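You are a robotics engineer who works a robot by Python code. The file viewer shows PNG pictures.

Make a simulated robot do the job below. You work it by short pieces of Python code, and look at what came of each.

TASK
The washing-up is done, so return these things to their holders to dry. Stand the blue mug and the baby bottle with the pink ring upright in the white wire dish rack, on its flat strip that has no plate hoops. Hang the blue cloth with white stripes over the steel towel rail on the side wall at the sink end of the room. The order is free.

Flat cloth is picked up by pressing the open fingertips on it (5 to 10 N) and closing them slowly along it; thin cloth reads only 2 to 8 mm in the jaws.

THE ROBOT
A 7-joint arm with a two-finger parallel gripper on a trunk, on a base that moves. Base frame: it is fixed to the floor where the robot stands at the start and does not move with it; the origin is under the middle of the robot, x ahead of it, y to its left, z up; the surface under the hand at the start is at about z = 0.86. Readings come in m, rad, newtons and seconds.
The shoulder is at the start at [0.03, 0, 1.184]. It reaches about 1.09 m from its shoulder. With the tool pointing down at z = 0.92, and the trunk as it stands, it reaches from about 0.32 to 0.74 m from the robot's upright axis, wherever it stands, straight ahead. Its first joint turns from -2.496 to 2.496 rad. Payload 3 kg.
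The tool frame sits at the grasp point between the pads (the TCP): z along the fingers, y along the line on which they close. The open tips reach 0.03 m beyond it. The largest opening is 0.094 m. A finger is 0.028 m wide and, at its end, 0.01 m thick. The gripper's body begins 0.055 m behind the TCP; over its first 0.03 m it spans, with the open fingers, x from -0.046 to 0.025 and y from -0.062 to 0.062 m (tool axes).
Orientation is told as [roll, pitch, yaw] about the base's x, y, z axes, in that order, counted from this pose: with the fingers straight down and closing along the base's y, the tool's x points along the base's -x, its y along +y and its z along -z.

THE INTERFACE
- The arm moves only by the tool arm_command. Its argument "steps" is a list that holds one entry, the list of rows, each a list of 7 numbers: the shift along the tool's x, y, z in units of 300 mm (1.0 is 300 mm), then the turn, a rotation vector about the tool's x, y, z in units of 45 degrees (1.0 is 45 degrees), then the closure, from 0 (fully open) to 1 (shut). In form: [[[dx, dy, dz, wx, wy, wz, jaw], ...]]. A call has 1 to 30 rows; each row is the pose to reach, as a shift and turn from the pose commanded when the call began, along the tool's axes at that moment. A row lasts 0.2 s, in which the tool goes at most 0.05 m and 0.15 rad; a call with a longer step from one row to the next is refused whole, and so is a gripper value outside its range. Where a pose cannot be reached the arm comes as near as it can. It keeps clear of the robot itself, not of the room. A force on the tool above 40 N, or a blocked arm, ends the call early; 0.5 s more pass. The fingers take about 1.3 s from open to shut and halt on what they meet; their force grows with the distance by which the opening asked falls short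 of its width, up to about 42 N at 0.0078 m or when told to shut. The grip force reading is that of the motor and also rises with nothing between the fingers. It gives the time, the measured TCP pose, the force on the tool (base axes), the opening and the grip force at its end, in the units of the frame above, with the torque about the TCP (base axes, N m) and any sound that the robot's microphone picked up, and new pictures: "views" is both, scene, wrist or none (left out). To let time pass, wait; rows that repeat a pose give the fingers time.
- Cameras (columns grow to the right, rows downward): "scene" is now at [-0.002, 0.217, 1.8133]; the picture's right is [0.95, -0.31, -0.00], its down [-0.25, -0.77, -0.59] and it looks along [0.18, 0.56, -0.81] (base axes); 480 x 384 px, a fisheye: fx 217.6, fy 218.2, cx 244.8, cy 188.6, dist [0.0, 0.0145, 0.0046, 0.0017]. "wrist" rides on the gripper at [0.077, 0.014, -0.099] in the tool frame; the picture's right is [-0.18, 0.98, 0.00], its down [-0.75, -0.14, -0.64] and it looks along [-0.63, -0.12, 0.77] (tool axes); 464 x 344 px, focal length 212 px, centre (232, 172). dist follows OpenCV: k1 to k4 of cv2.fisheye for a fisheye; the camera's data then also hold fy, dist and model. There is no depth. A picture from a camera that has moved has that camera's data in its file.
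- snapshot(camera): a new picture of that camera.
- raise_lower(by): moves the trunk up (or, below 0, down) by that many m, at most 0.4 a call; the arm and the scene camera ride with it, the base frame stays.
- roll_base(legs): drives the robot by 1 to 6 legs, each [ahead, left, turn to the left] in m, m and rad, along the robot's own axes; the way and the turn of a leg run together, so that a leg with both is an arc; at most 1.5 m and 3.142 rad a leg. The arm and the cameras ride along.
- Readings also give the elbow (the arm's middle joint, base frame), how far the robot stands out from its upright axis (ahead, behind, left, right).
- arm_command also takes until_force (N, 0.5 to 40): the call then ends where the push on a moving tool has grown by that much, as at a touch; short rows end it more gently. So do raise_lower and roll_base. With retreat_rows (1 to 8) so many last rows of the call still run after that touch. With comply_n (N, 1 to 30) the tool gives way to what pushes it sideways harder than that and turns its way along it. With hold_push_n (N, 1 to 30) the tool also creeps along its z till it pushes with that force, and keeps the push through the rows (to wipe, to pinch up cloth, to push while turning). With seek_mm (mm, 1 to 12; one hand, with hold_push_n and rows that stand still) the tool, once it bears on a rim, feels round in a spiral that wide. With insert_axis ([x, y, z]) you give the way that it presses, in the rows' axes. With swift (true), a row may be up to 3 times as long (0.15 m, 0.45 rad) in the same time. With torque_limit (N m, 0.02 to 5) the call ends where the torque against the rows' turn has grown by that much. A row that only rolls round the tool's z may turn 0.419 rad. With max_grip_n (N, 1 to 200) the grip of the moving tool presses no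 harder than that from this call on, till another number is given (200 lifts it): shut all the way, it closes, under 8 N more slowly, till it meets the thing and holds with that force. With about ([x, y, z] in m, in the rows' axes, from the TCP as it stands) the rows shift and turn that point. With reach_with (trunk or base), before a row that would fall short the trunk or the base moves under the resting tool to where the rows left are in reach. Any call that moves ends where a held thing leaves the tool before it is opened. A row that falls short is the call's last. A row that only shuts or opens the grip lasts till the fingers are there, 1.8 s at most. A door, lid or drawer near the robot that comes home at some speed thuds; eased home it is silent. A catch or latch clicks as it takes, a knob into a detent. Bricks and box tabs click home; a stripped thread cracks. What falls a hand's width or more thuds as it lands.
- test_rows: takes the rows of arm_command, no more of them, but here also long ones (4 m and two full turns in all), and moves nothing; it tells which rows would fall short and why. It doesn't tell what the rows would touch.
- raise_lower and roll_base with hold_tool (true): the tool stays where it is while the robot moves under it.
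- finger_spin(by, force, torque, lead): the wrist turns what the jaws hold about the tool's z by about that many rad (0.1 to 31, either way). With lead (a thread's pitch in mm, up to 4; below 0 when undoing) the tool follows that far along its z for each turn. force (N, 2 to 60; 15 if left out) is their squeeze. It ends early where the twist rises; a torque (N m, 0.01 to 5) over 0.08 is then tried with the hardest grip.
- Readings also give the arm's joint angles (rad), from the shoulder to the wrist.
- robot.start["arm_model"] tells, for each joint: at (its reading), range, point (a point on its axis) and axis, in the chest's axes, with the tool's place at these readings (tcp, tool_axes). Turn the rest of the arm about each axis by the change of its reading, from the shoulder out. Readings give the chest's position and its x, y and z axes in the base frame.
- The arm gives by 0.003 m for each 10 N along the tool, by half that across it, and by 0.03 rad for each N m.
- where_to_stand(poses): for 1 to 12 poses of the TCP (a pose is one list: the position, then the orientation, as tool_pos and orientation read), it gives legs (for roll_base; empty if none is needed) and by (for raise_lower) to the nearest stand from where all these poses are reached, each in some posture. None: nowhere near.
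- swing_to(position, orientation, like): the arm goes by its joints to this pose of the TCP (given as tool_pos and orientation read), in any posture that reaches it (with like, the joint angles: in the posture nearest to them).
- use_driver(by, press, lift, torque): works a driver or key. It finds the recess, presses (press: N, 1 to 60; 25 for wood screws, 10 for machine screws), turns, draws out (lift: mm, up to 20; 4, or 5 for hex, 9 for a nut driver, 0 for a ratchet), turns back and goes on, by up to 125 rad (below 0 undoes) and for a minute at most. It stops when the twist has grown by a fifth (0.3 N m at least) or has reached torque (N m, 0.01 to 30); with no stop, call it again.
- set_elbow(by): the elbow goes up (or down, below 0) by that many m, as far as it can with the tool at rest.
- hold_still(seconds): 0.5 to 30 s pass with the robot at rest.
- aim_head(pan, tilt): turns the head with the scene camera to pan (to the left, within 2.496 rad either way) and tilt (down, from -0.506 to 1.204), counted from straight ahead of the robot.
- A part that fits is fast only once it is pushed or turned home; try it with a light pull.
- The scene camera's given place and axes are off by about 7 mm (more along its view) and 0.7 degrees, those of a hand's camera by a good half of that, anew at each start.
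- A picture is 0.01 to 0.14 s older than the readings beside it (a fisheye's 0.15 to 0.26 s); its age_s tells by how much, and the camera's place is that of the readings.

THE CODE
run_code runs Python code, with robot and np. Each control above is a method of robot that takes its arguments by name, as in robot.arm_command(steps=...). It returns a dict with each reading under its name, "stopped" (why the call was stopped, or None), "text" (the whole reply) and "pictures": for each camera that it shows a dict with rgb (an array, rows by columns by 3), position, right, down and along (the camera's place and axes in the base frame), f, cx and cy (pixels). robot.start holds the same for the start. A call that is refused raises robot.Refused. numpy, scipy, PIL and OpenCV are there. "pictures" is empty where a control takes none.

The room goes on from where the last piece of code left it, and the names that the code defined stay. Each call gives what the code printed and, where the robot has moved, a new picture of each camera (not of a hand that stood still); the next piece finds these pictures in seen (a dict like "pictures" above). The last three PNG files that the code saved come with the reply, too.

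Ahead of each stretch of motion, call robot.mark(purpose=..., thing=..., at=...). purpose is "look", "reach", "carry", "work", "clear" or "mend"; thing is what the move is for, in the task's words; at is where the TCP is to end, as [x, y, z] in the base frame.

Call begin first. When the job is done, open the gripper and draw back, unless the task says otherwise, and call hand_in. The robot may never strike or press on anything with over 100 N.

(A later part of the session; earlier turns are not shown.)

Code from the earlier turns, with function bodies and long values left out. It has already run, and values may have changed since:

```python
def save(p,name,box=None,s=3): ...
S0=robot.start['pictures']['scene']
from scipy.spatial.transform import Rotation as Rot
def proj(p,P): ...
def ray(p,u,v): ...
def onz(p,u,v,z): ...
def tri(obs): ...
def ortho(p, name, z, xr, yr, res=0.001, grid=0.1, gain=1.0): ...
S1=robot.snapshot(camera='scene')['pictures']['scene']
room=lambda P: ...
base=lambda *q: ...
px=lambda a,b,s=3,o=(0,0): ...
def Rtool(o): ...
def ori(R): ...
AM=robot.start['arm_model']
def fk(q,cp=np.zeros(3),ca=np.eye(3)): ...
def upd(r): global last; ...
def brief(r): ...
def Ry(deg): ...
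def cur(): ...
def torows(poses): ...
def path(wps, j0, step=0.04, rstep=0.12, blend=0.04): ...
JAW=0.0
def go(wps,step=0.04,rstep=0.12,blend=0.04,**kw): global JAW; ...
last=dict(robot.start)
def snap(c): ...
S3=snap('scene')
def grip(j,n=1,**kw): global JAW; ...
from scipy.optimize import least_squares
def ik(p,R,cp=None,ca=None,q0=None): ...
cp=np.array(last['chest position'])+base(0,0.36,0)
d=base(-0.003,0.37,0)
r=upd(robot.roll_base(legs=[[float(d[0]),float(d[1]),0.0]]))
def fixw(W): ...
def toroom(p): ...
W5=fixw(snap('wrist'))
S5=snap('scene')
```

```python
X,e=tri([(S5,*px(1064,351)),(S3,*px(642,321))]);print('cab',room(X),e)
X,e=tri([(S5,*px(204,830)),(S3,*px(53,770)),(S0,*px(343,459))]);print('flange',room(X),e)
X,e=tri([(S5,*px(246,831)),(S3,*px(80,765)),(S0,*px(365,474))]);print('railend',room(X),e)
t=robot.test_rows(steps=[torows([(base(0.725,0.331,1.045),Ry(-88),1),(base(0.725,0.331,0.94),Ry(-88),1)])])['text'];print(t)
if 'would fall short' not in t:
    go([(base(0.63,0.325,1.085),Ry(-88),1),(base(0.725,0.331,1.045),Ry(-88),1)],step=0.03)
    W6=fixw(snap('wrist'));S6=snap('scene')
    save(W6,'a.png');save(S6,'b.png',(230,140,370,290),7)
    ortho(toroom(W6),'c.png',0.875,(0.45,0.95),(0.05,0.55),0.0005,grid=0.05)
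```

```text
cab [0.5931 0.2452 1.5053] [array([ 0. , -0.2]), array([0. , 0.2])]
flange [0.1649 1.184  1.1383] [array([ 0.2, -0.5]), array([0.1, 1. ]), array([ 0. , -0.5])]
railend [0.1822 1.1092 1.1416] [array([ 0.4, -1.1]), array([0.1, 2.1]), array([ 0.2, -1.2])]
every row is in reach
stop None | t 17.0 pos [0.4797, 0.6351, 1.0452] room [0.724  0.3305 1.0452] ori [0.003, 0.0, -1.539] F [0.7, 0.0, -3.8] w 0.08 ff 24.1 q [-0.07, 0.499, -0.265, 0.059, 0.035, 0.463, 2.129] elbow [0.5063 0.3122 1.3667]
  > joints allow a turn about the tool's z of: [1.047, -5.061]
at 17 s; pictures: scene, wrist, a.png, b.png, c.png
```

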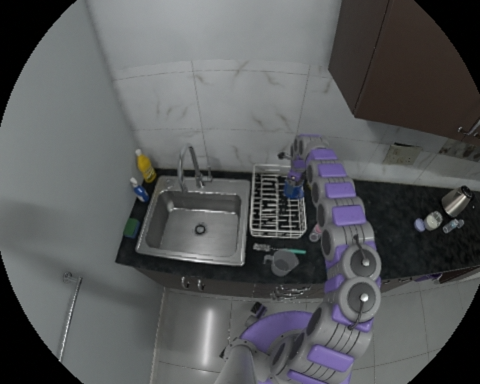

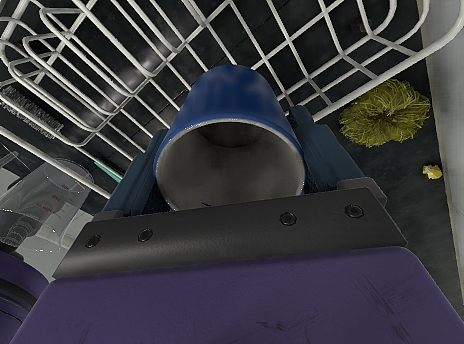

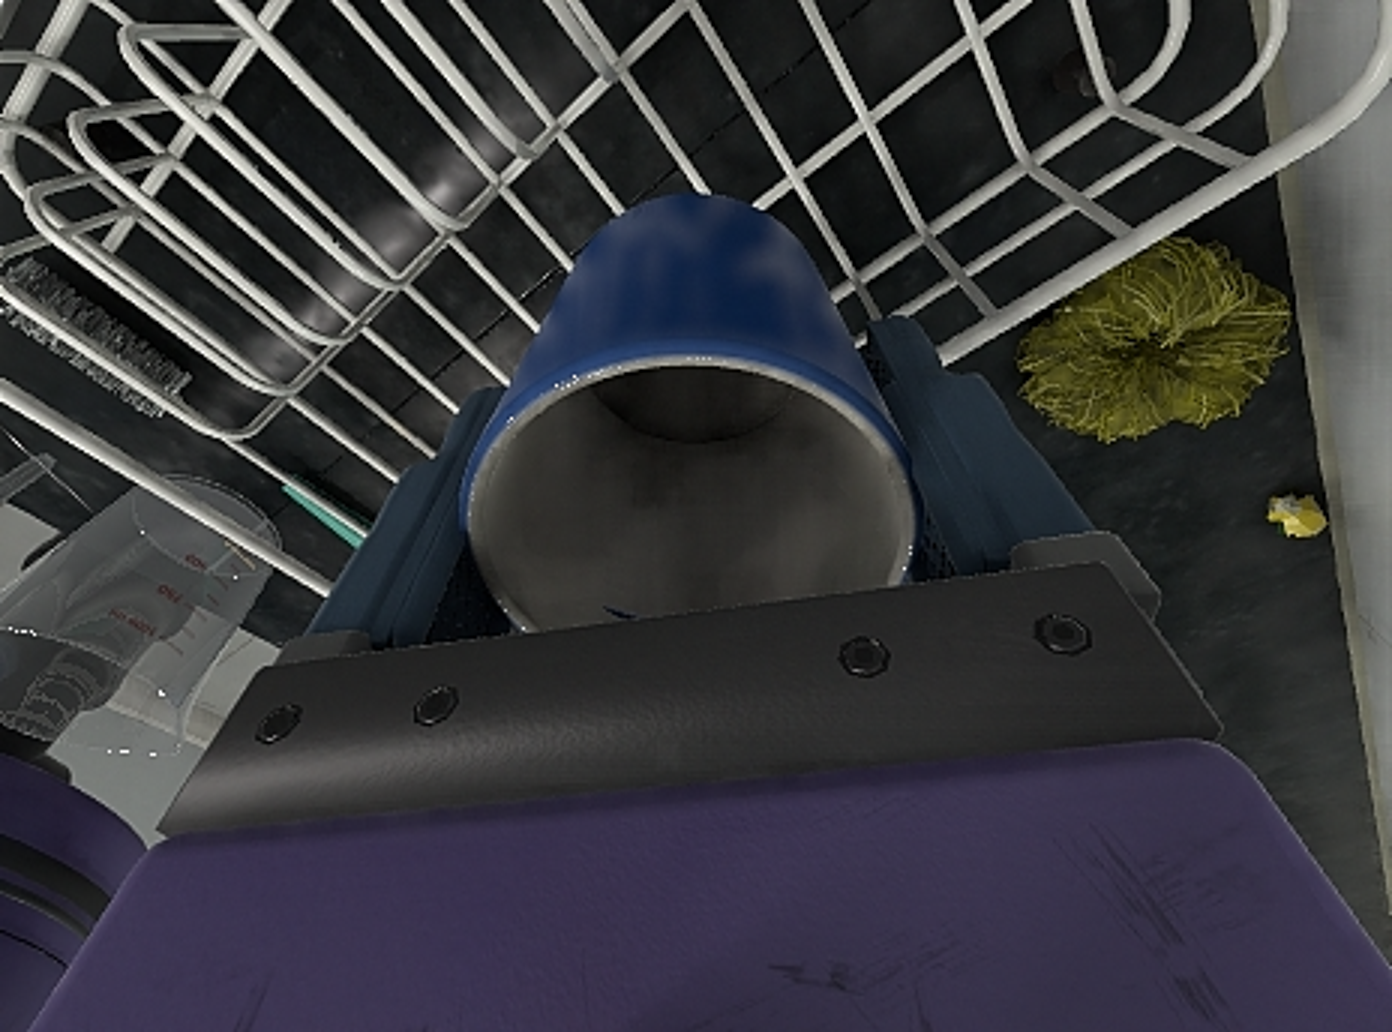

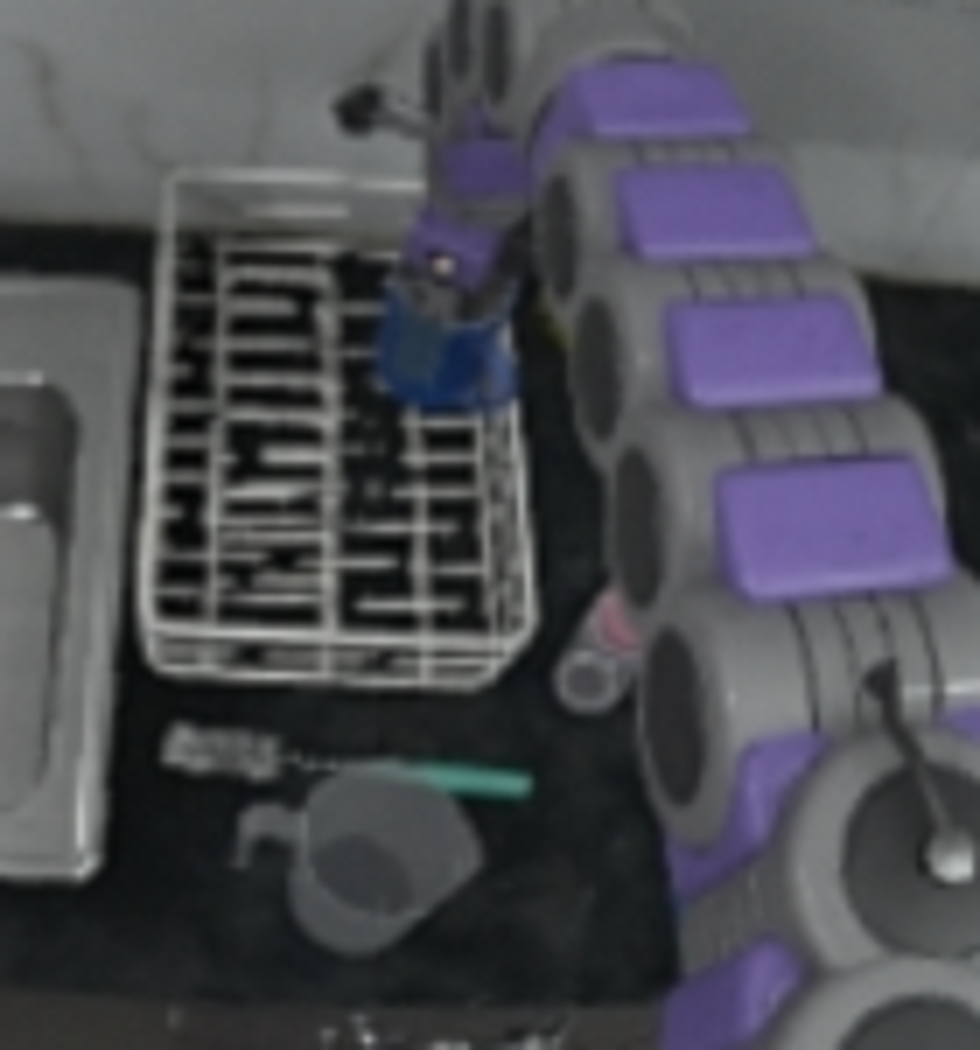

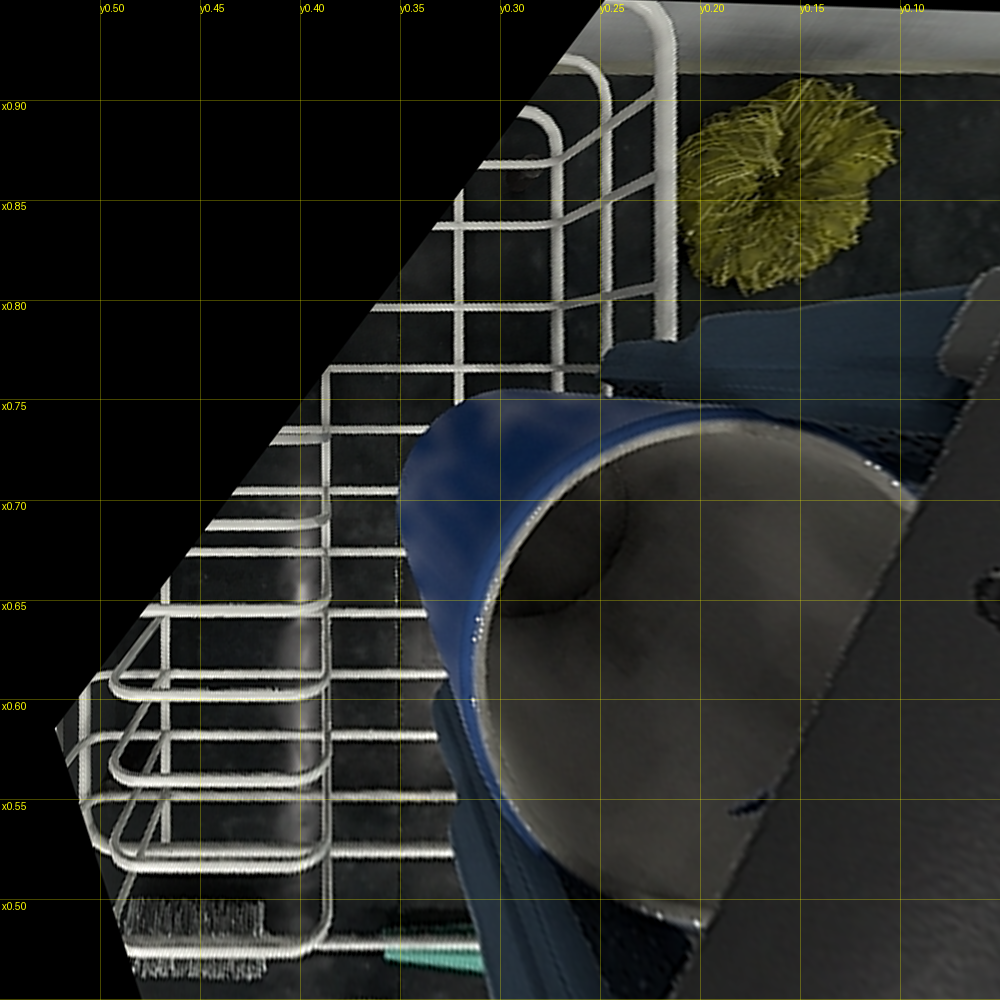

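```python
go([(base(0.723,0.329,0.970),Ry(-88),1)],step=0.02)
if last['stopped'] is None:
    go([(base(0.723,0.329,0.947),Ry(-88),1)],step=0.002,until_force=3.5)
```

```text
stop None | t 18.7 pos [0.4765, 0.6341, 0.9705] room [0.7207 0.3312 0.9705] ori [0.001, -0.002, -1.53] F [-0.5, -0.4, -2.9] w 0.08 ff 24.6 q [-0.106, 0.55, -0.239, 0.047, -0.04, 0.436, 2.122] elbow [0.5106 0.3114 1.3088]
  > joints allow a turn about the tool's z of: [1.047, -5.061]
stop stopped in row 10: the force on the tool changed by as much as was asked; the commanded pose now lies on the row's line, as far along as the tool got | t 21.2 pos [0.4799, 0.6347, 0.9599] room [0.724  0.3301 0.9599] ori [-0.001, -0.001, -1.536] F [-0.1, -0.5, -0.4] w 0.08 ff 24.0 q [-0.173, 0.557, -0.192, 0.045, -0.038, 0.431, 2.1] elbow [0.5167 0.3141 1.3004]
  > joints allow a turn about the tool's z of: [1.047, -5.061]
  > stopped in row 10: the force on the tool changed by as much as was asked; the commanded pose now lies on the row's line, as far along as the tool got
at 21 s; pictures: scene, wrist
```

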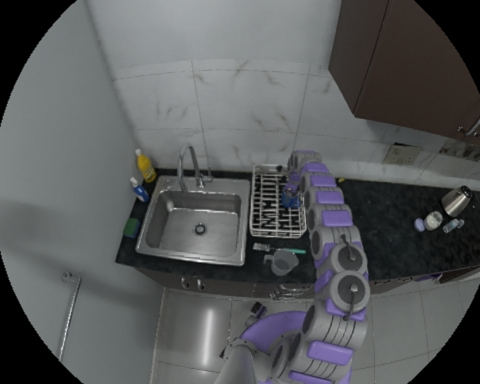

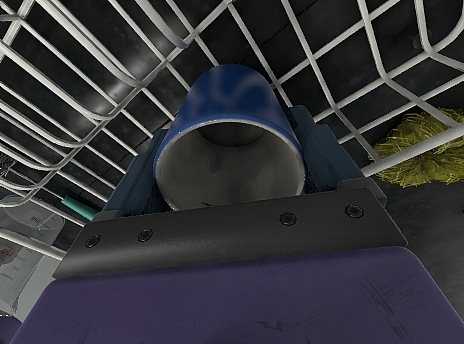

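```python
W7=fixw(snap('wrist'))
ortho(toroom(W7),'a.png',0.882,(0.5,0.95),(0.15,0.55),0.0005,grid=0.05)
ortho(toroom(W6),'b.png',0.882,(0.5,0.95),(0.15,0.55),0.0005,grid=0.05)
ortho(toroom(W5),'c.png',0.882,(0.5,0.95),(0.15,0.55),0.0005,grid=0.05)
print('base',room(tri([(S1,*px(765,838,10,(160,150))),(S0,*px(590,945,10,(250,160))),(S6,*px(590,678,7,(230,140)))])[0]))
print('ring',room(tri([(S1,*px(757,745,10,(160,150))),(S0,*px(648,868,10,(250,160))),(S5,*px(961,686))])[0]))
```

```text
base [0.5343 0.2017 0.8657]
ring [0.5324 0.2018 0.966 ]
at 21 s; pictures: a.png, b.png, c.png
```

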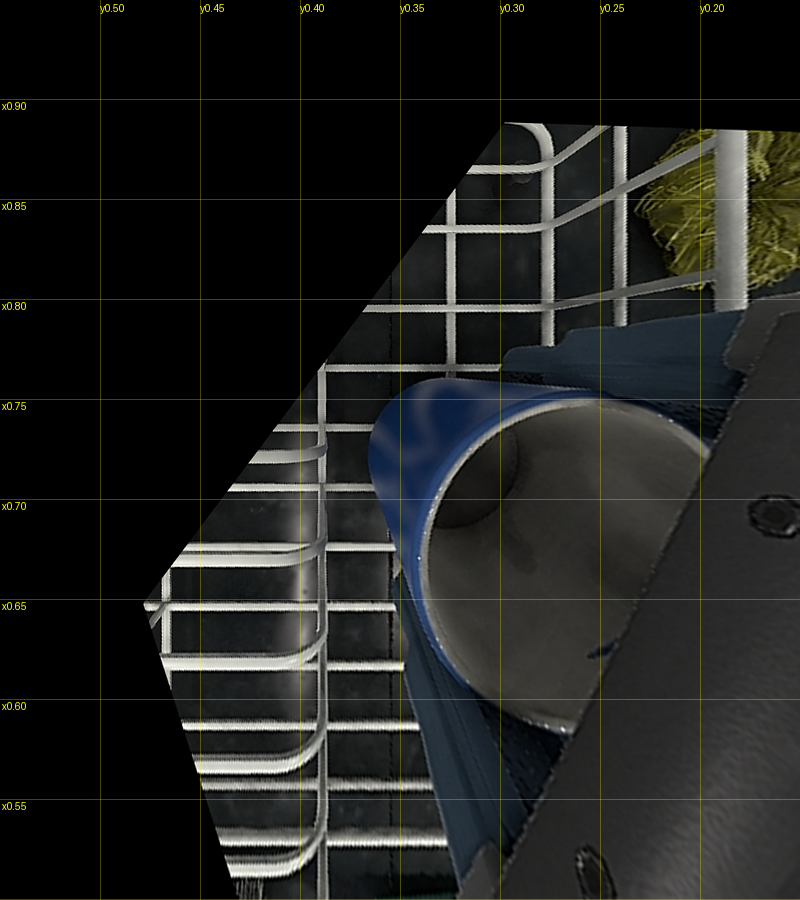

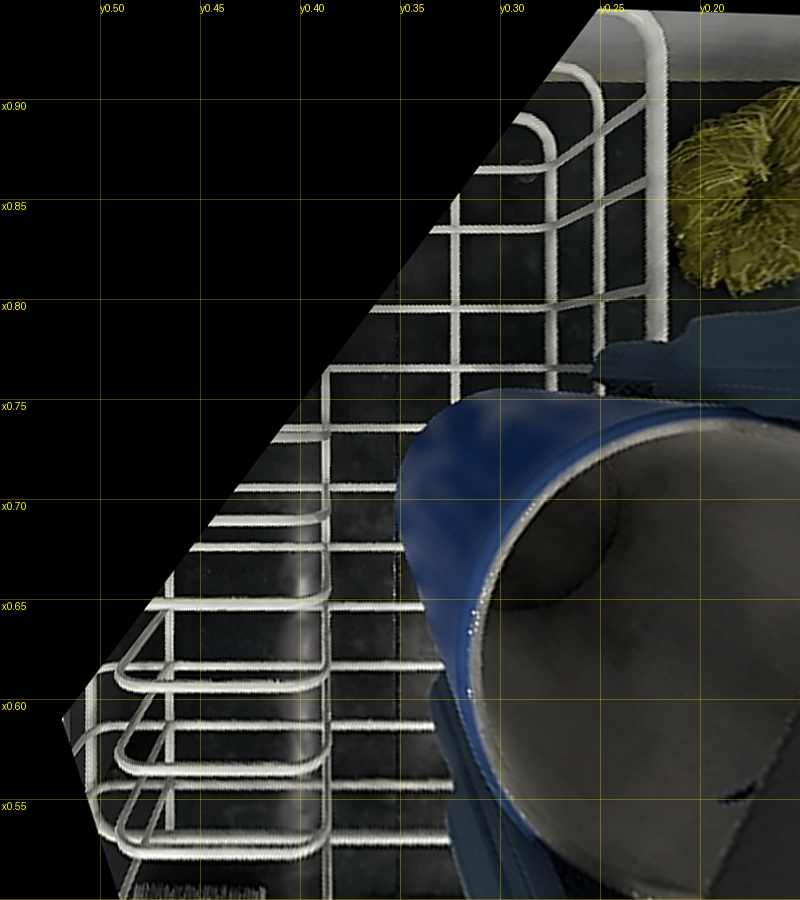

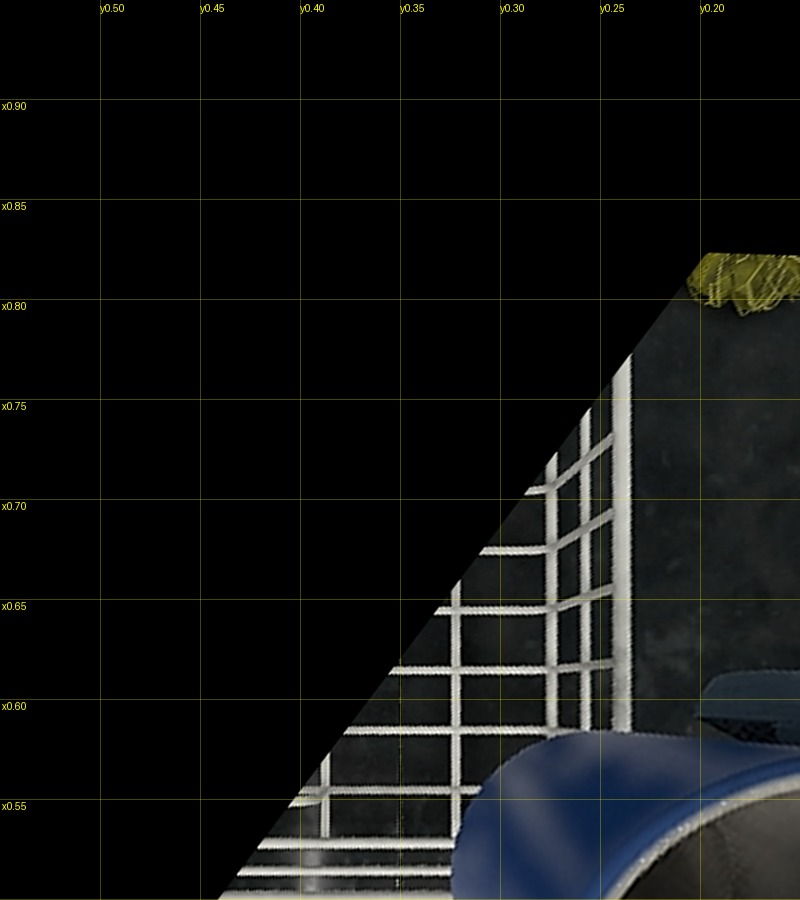

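```python
L=lambda a:[float(x) for x in a]
robot.mark(purpose='clear',thing='blue mug',at=L(base(0.724,0.33,1.04)))
grip(0.0)
robot.mark(purpose='reach',thing='baby bottle with the pink ring',at=L(base(0.535,0.204,0.965)))
go([(base(0.724,0.330,1.055),Ry(-88),0),(base(0.64,0.275,1.085),Ry(-75),0),(base(0.535,0.204,1.075),Ry(-61.6),0)],step=0.03,blend=0.025)
W8=fixw(snap('wrist'));S8=snap('scene')
save(W8,'a.png');save(S8,'b.png',(230,140,370,290),7)
ortho(toroom(W8),'c.png',0.97,(0.43,0.63),(0.1,0.3),0.00025,grid=0.02)
```

```text
stop None | t 22.3 pos [0.4804, 0.6336, 0.9573] room [0.7239 0.3289 0.9573] ori [-0.003, -0.003, -1.536] F [0.4, 0.8, -0.3] w 0.0937 ff 0.1 q [-0.175, 0.559, -0.192, 0.045, -0.038, 0.431, 2.101] elbow [0.5181 0.3159 1.2955]
  > mean force: [0.06, -0.04, -0.24]
  > joints allow a turn about the tool's z of: [1.047, -5.061]
stop None | t 25.4 pos [0.3725, 0.4336, 1.0725] room [0.5339 0.2042 1.0725] ori [0.005, 0.005, -1.073] F [-0.6, 0.4, 0.3] w 0.0937 ff 0.0 q [-0.096, 0.288, -0.115, 0.401, 0.257, 0.222, 1.145] elbow [0.4173 0.2516 1.5015]
  > joints allow a turn about the tool's z of: [1.92, -4.538]
at 25 s; pictures: scene, wrist, a.png, b.png, c.png
```

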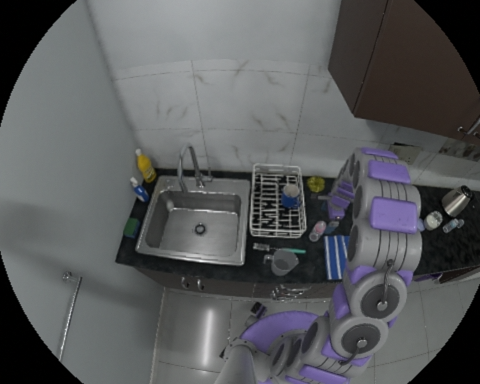

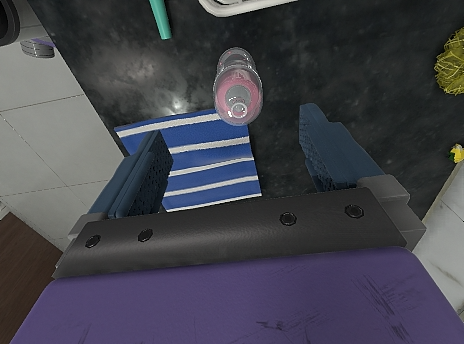

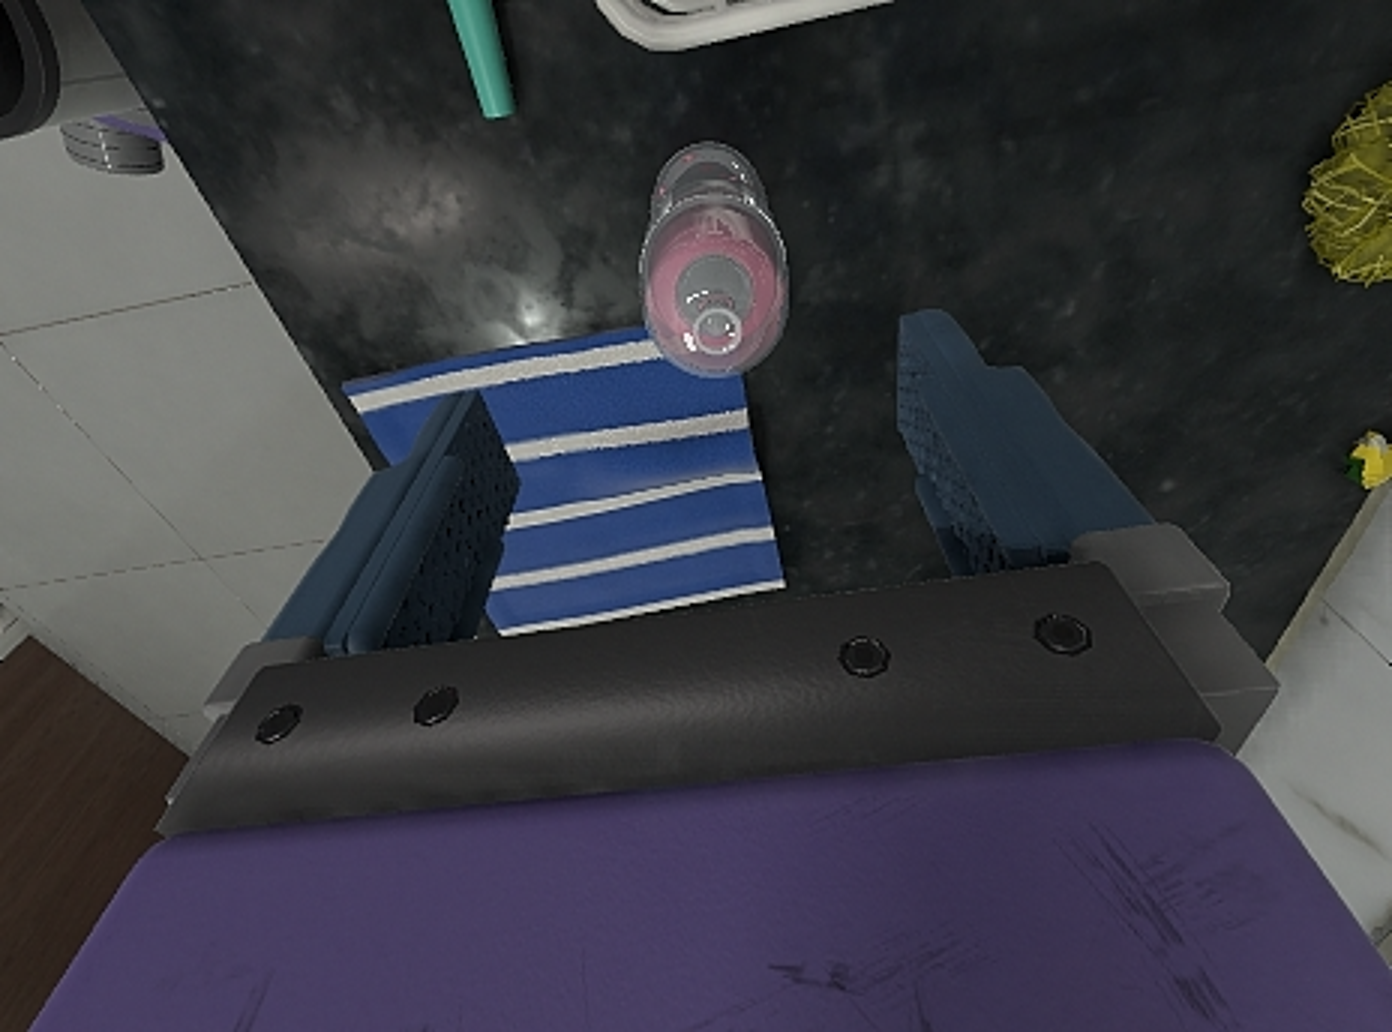

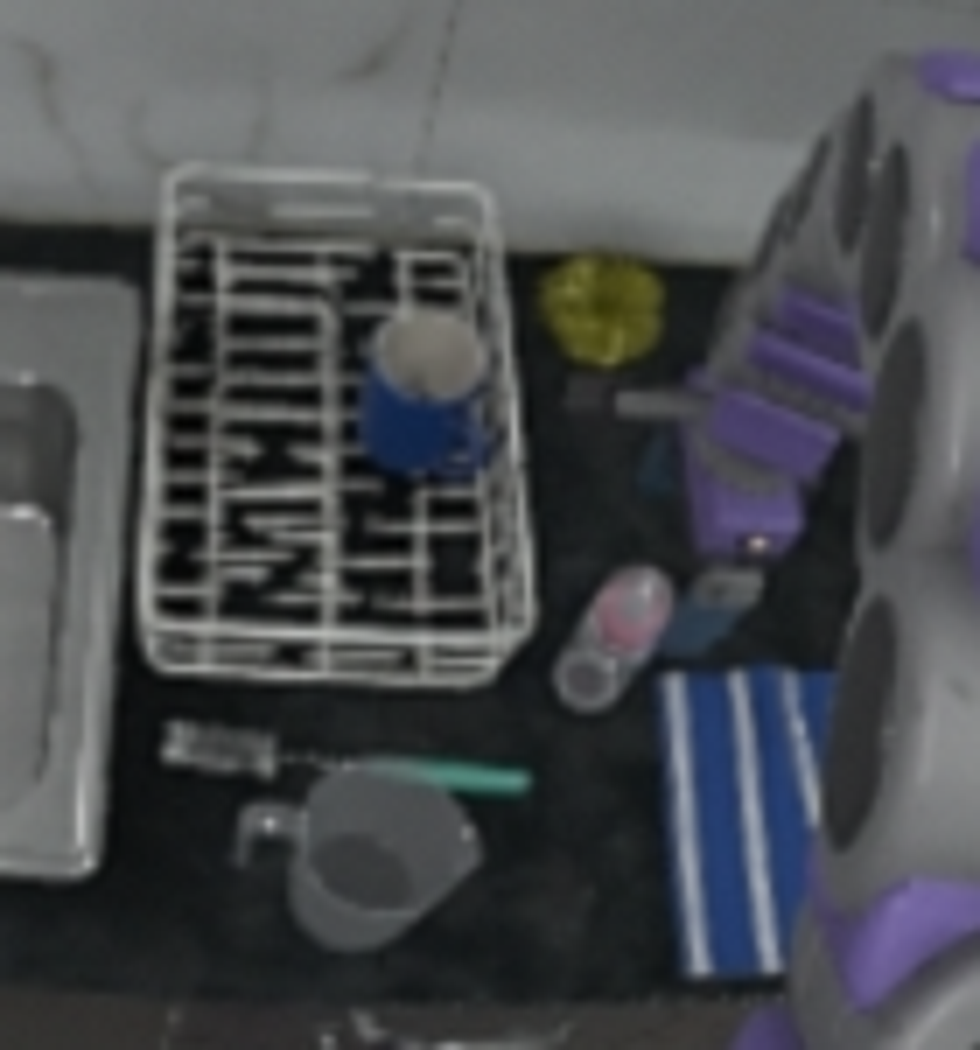

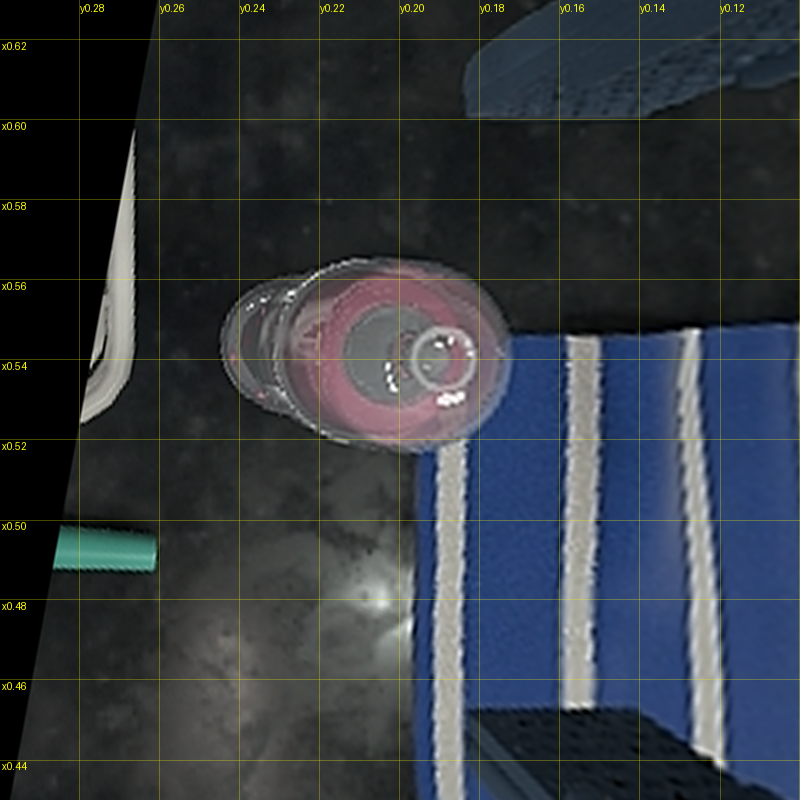

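```python
go([(base(0.540,0.2015,1.03),Ry(-61.6),0.05),(base(0.540,0.2015,0.959),Ry(-61.6),0.15)],step=0.025,blend=0.02)
W9=fixw(snap('wrist'))
save(W9,'a.png')
ortho(toroom(W9),'b.png',0.968,(0.44,0.64),(0.1,0.3),0.00025,grid=0.02)
ortho(toroom(W8),'c.png',0.863,(0.25,0.65),(-0.15,0.25),0.0005,grid=0.05)
```

```text
stop None | t 26.9 pos [0.3813, 0.4343, 0.9609] room [0.542  0.2007 0.9609] ori [-0.006, 0.002, -1.073] F [0.4, 0.0, -0.6] w 0.0798 ff 0.1 q [-0.058, 0.38, -0.145, 0.37, 0.244, 0.175, 1.182] elbow [0.4486 0.2401 1.4006]
  > joints allow a turn about the tool's z of: [1.745, -4.363]
at 27 s; pictures: scene, wrist, a.png, b.png, c.png
```

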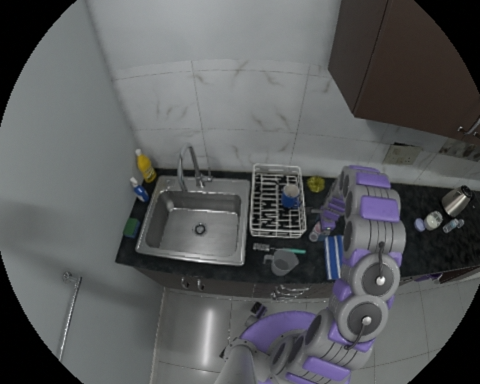

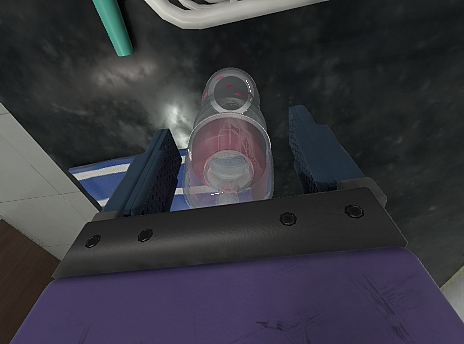

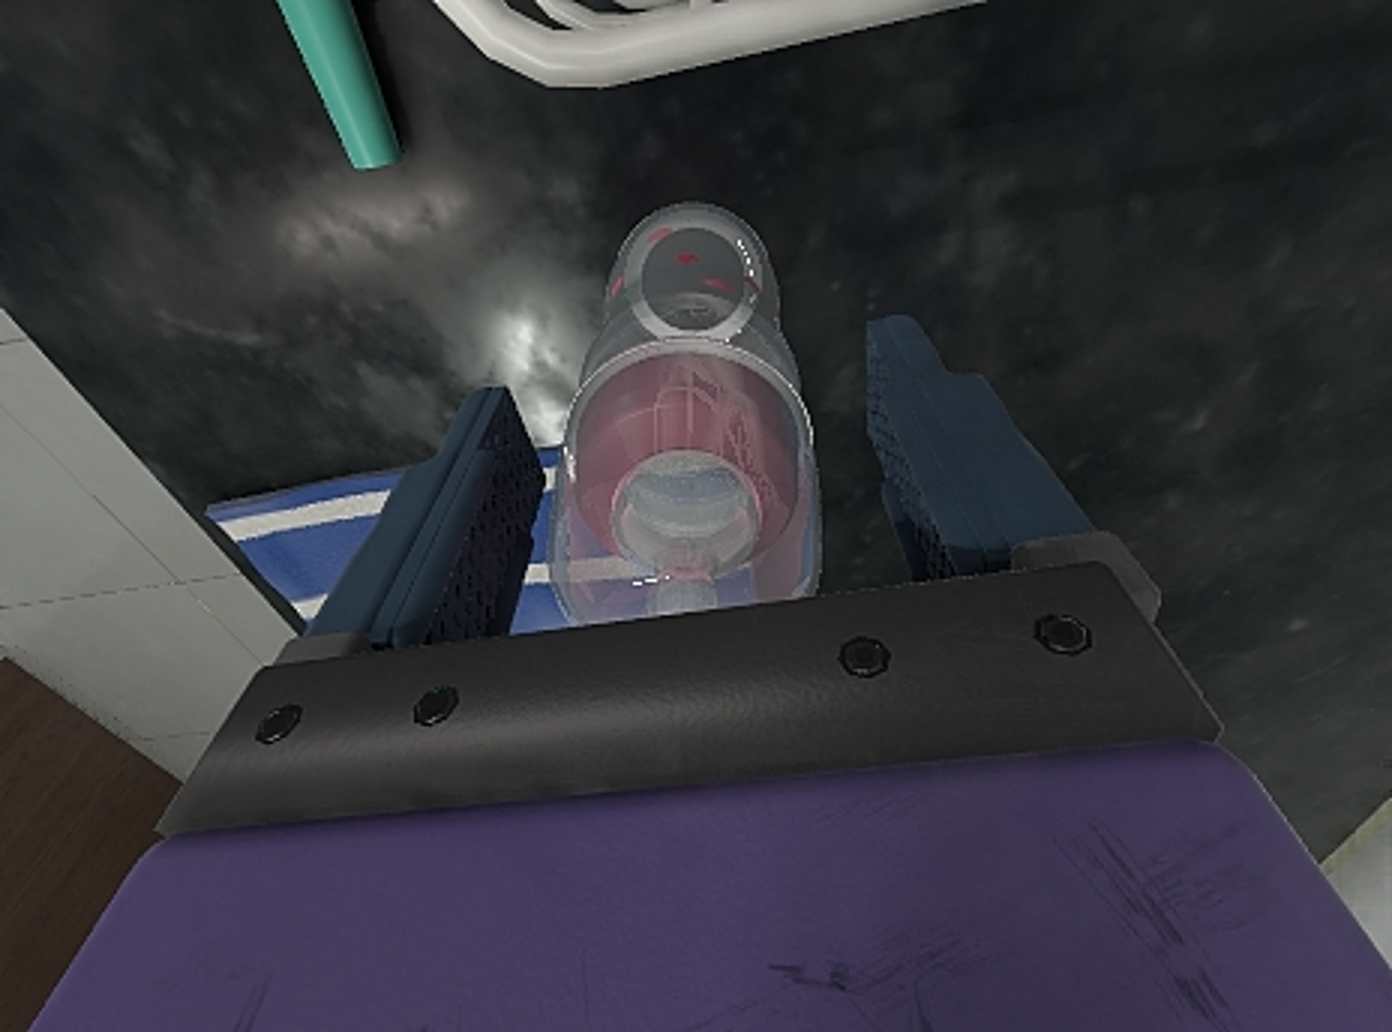

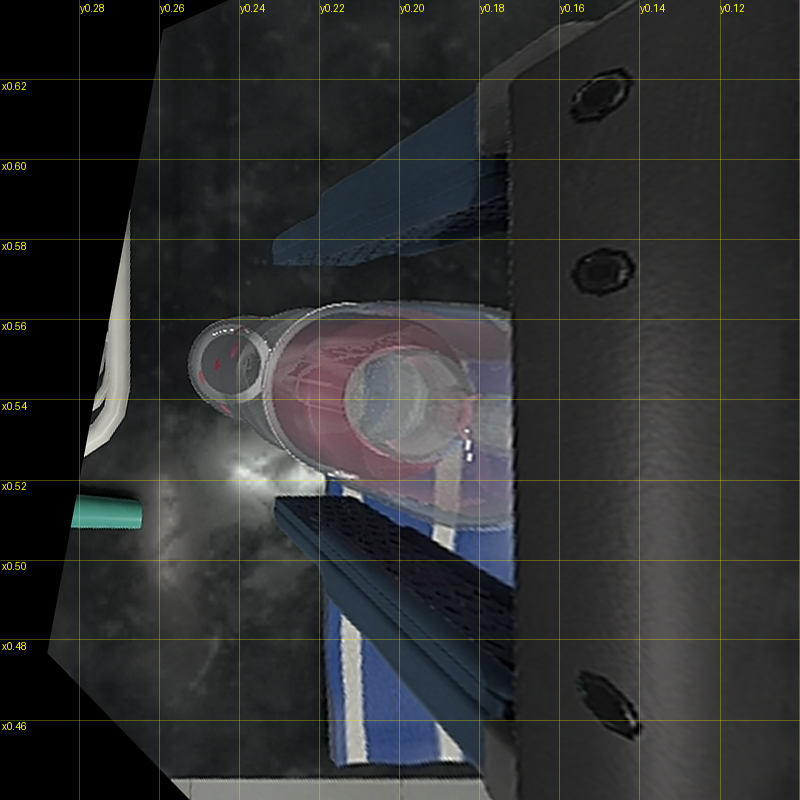

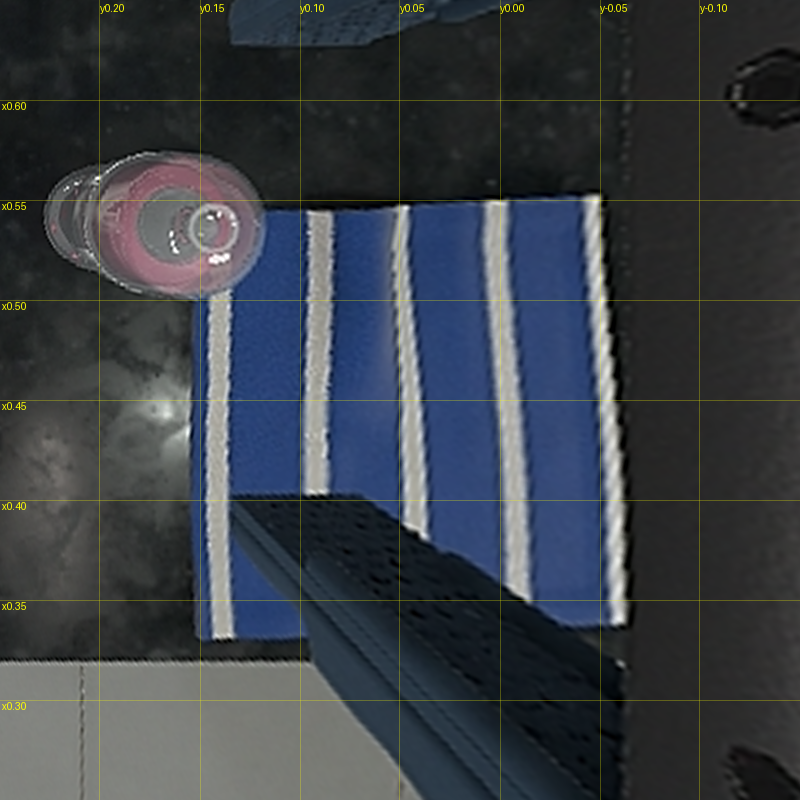

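```python
grip(1.0,max_grip_n=16)
zb=last['tool_pos'][2]
if 0.04<last['width']<0.06:
    robot.mark(purpose='carry',thing='baby bottle with the pink ring',at=L(base(0.601,0.327,0.985)))
    go([(base(0.542,0.201,1.09),Ry(-61.6),1),(base(0.601,0.327,1.09),Ry(-61.6),1),(base(0.601,0.327,1.0),Ry(-61.6),1)],step=0.025,blend=0.03)
    W10=fixw(snap('wrist'));S10=snap('scene')
    save(W10,'a.png');save(S10,'b.png',(230,140,370,290),7)
    ortho(toroom(W10),'c.png',0.882,(0.5,0.8),(0.2,0.45),0.0003,grid=0.02)
```

```text
stop None | t 28.6 pos [0.3819, 0.4349, 0.9611] room [0.5428 0.2009 0.9611] ori [-0.003, -0.002, -1.073] F [0.8, 0.7, -0.4] w 0.0503 ff 10.2 q [-0.058, 0.38, -0.147, 0.37, 0.244, 0.173, 1.183] elbow [0.4499 0.2375 1.401 ]
  > mean force: [0.12, -0.01, 0.07]
  > joints allow a turn about the tool's z of: [1.745, -4.363]
stop None | t 32.3 pos [0.3696, 0.5734, 1.0004] room [0.5978 0.3286 1.0004] ori [0.001, -0.005, -1.082] F [-0.3, 0.5, -0.9] w 0.0499 ff 15.6 q [-0.176, 0.37, -0.248, 0.325, 0.326, 0.237, 1.457] elbow [0.4645 0.3424 1.4236]
  > joints allow a turn about the tool's z of: [1.396, -4.538]
at 32 s; pictures: scene, wrist, a.png, b.png, c.png
```

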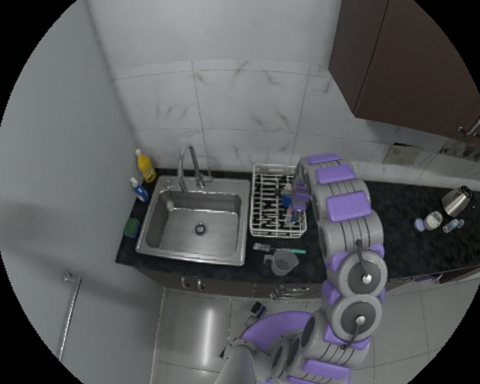

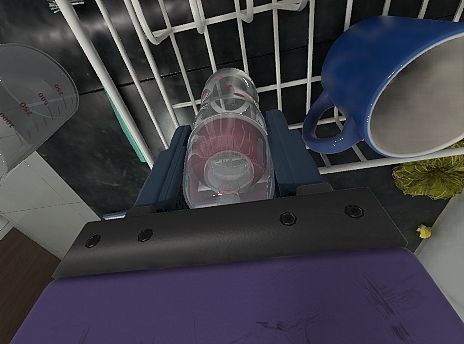

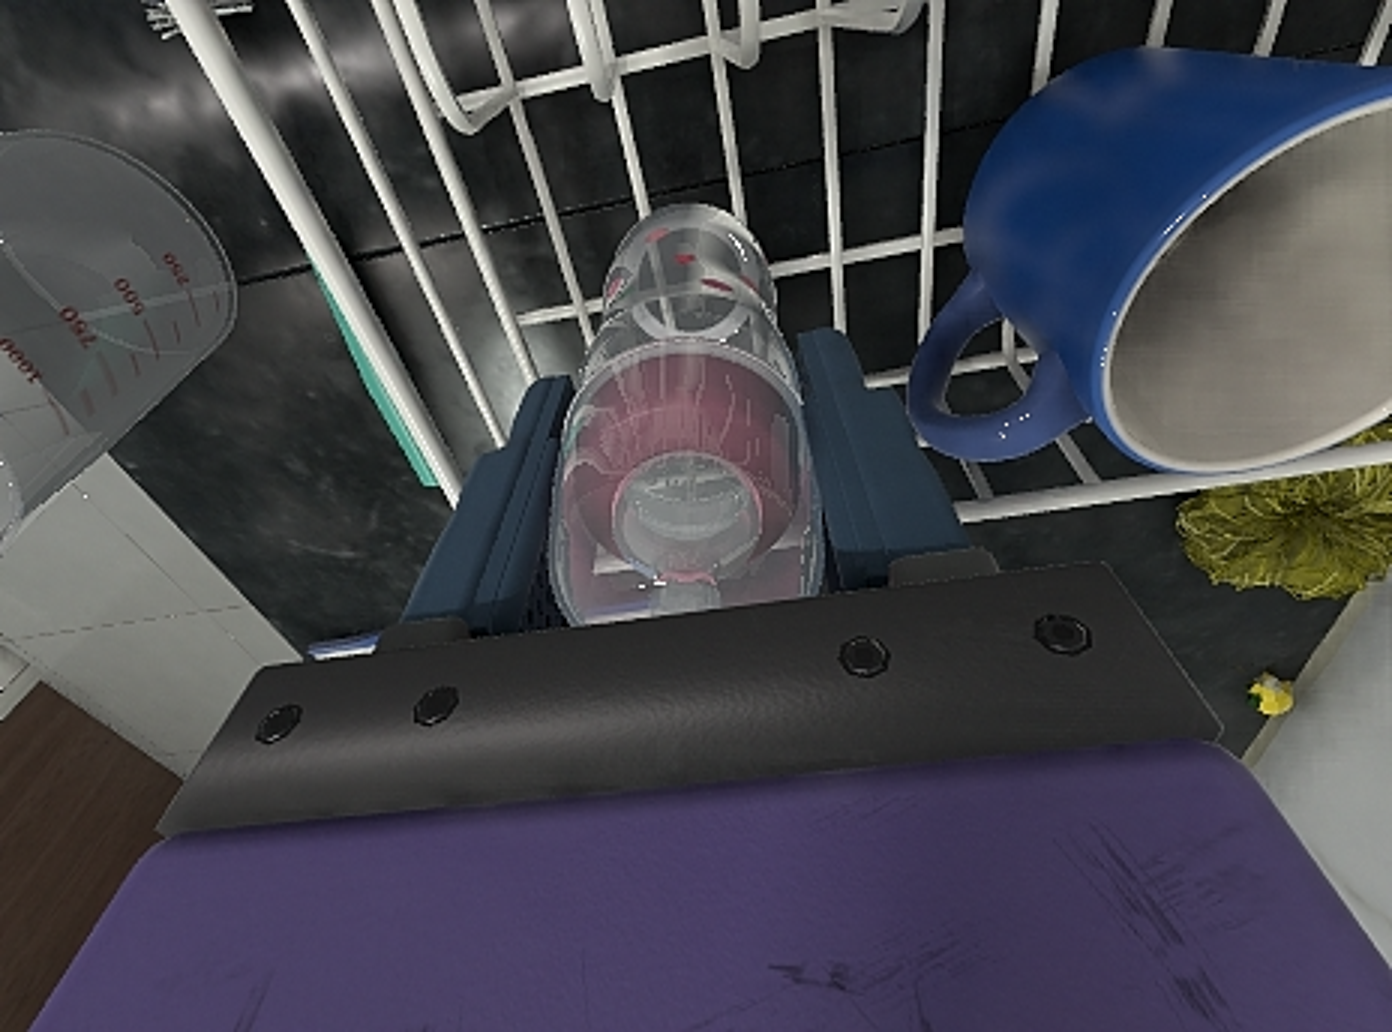

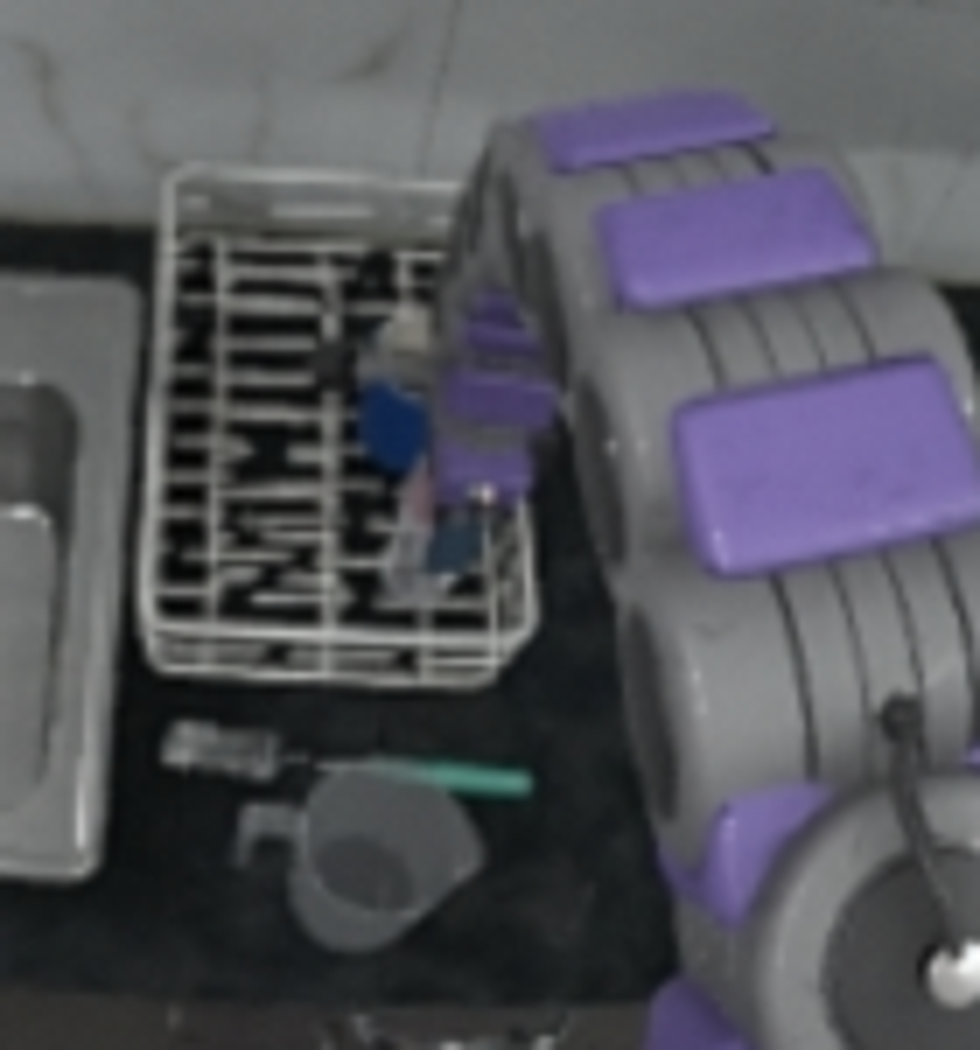

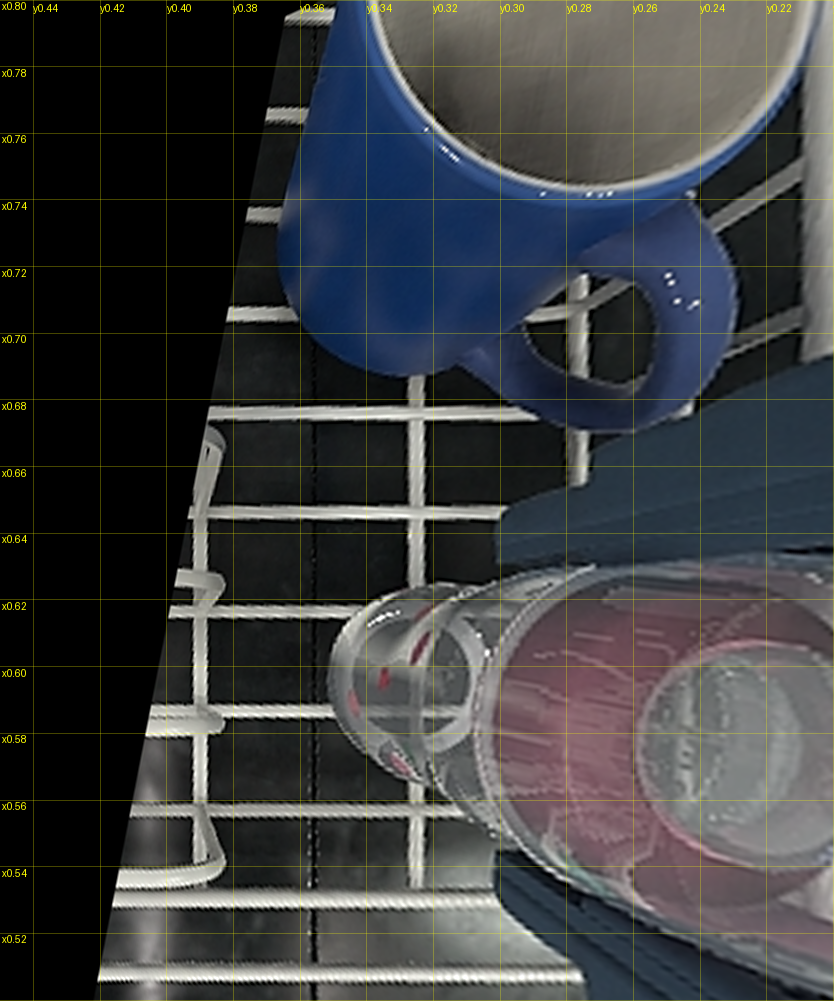

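```python
go([(base(0.6015,0.328,0.992),Ry(-61.6),1),(base(0.6015,0.328,0.979),Ry(-61.6),1)],step=0.002,blend=0.002,until_force=2.5)
W11=fixw(snap('wrist'))
save(W11,'a.png')
ortho(toroom(W11),'c.png',0.883,(0.52,0.7),(0.25,0.42),0.0002,grid=0.02)
```

```text
stop stopped in row 12: the force on the tool changed by as much as was asked; the commanded pose now lies on the row's line, as far along as the tool got | t 35.2 pos [0.3732, 0.5737, 0.9838] room [0.6012 0.3272 0.9838] ori [0.0, 0.005, -1.071] F [-0.3, 0.1, -0.8] w 0.0499 ff 16.1 q [-0.161, 0.387, -0.25, 0.312, 0.307, 0.236, 1.461] elbow [0.4694 0.3375 1.4067]
  > joints allow a turn about the tool's z of: [1.396, -4.712]
  > stopped in row 12: the force on the tool changed by as much as was asked; the commanded pose now lies on the row's line, as far along as the tool got
at 35 s; pictures: scene, wrist, a.png, c.png
```

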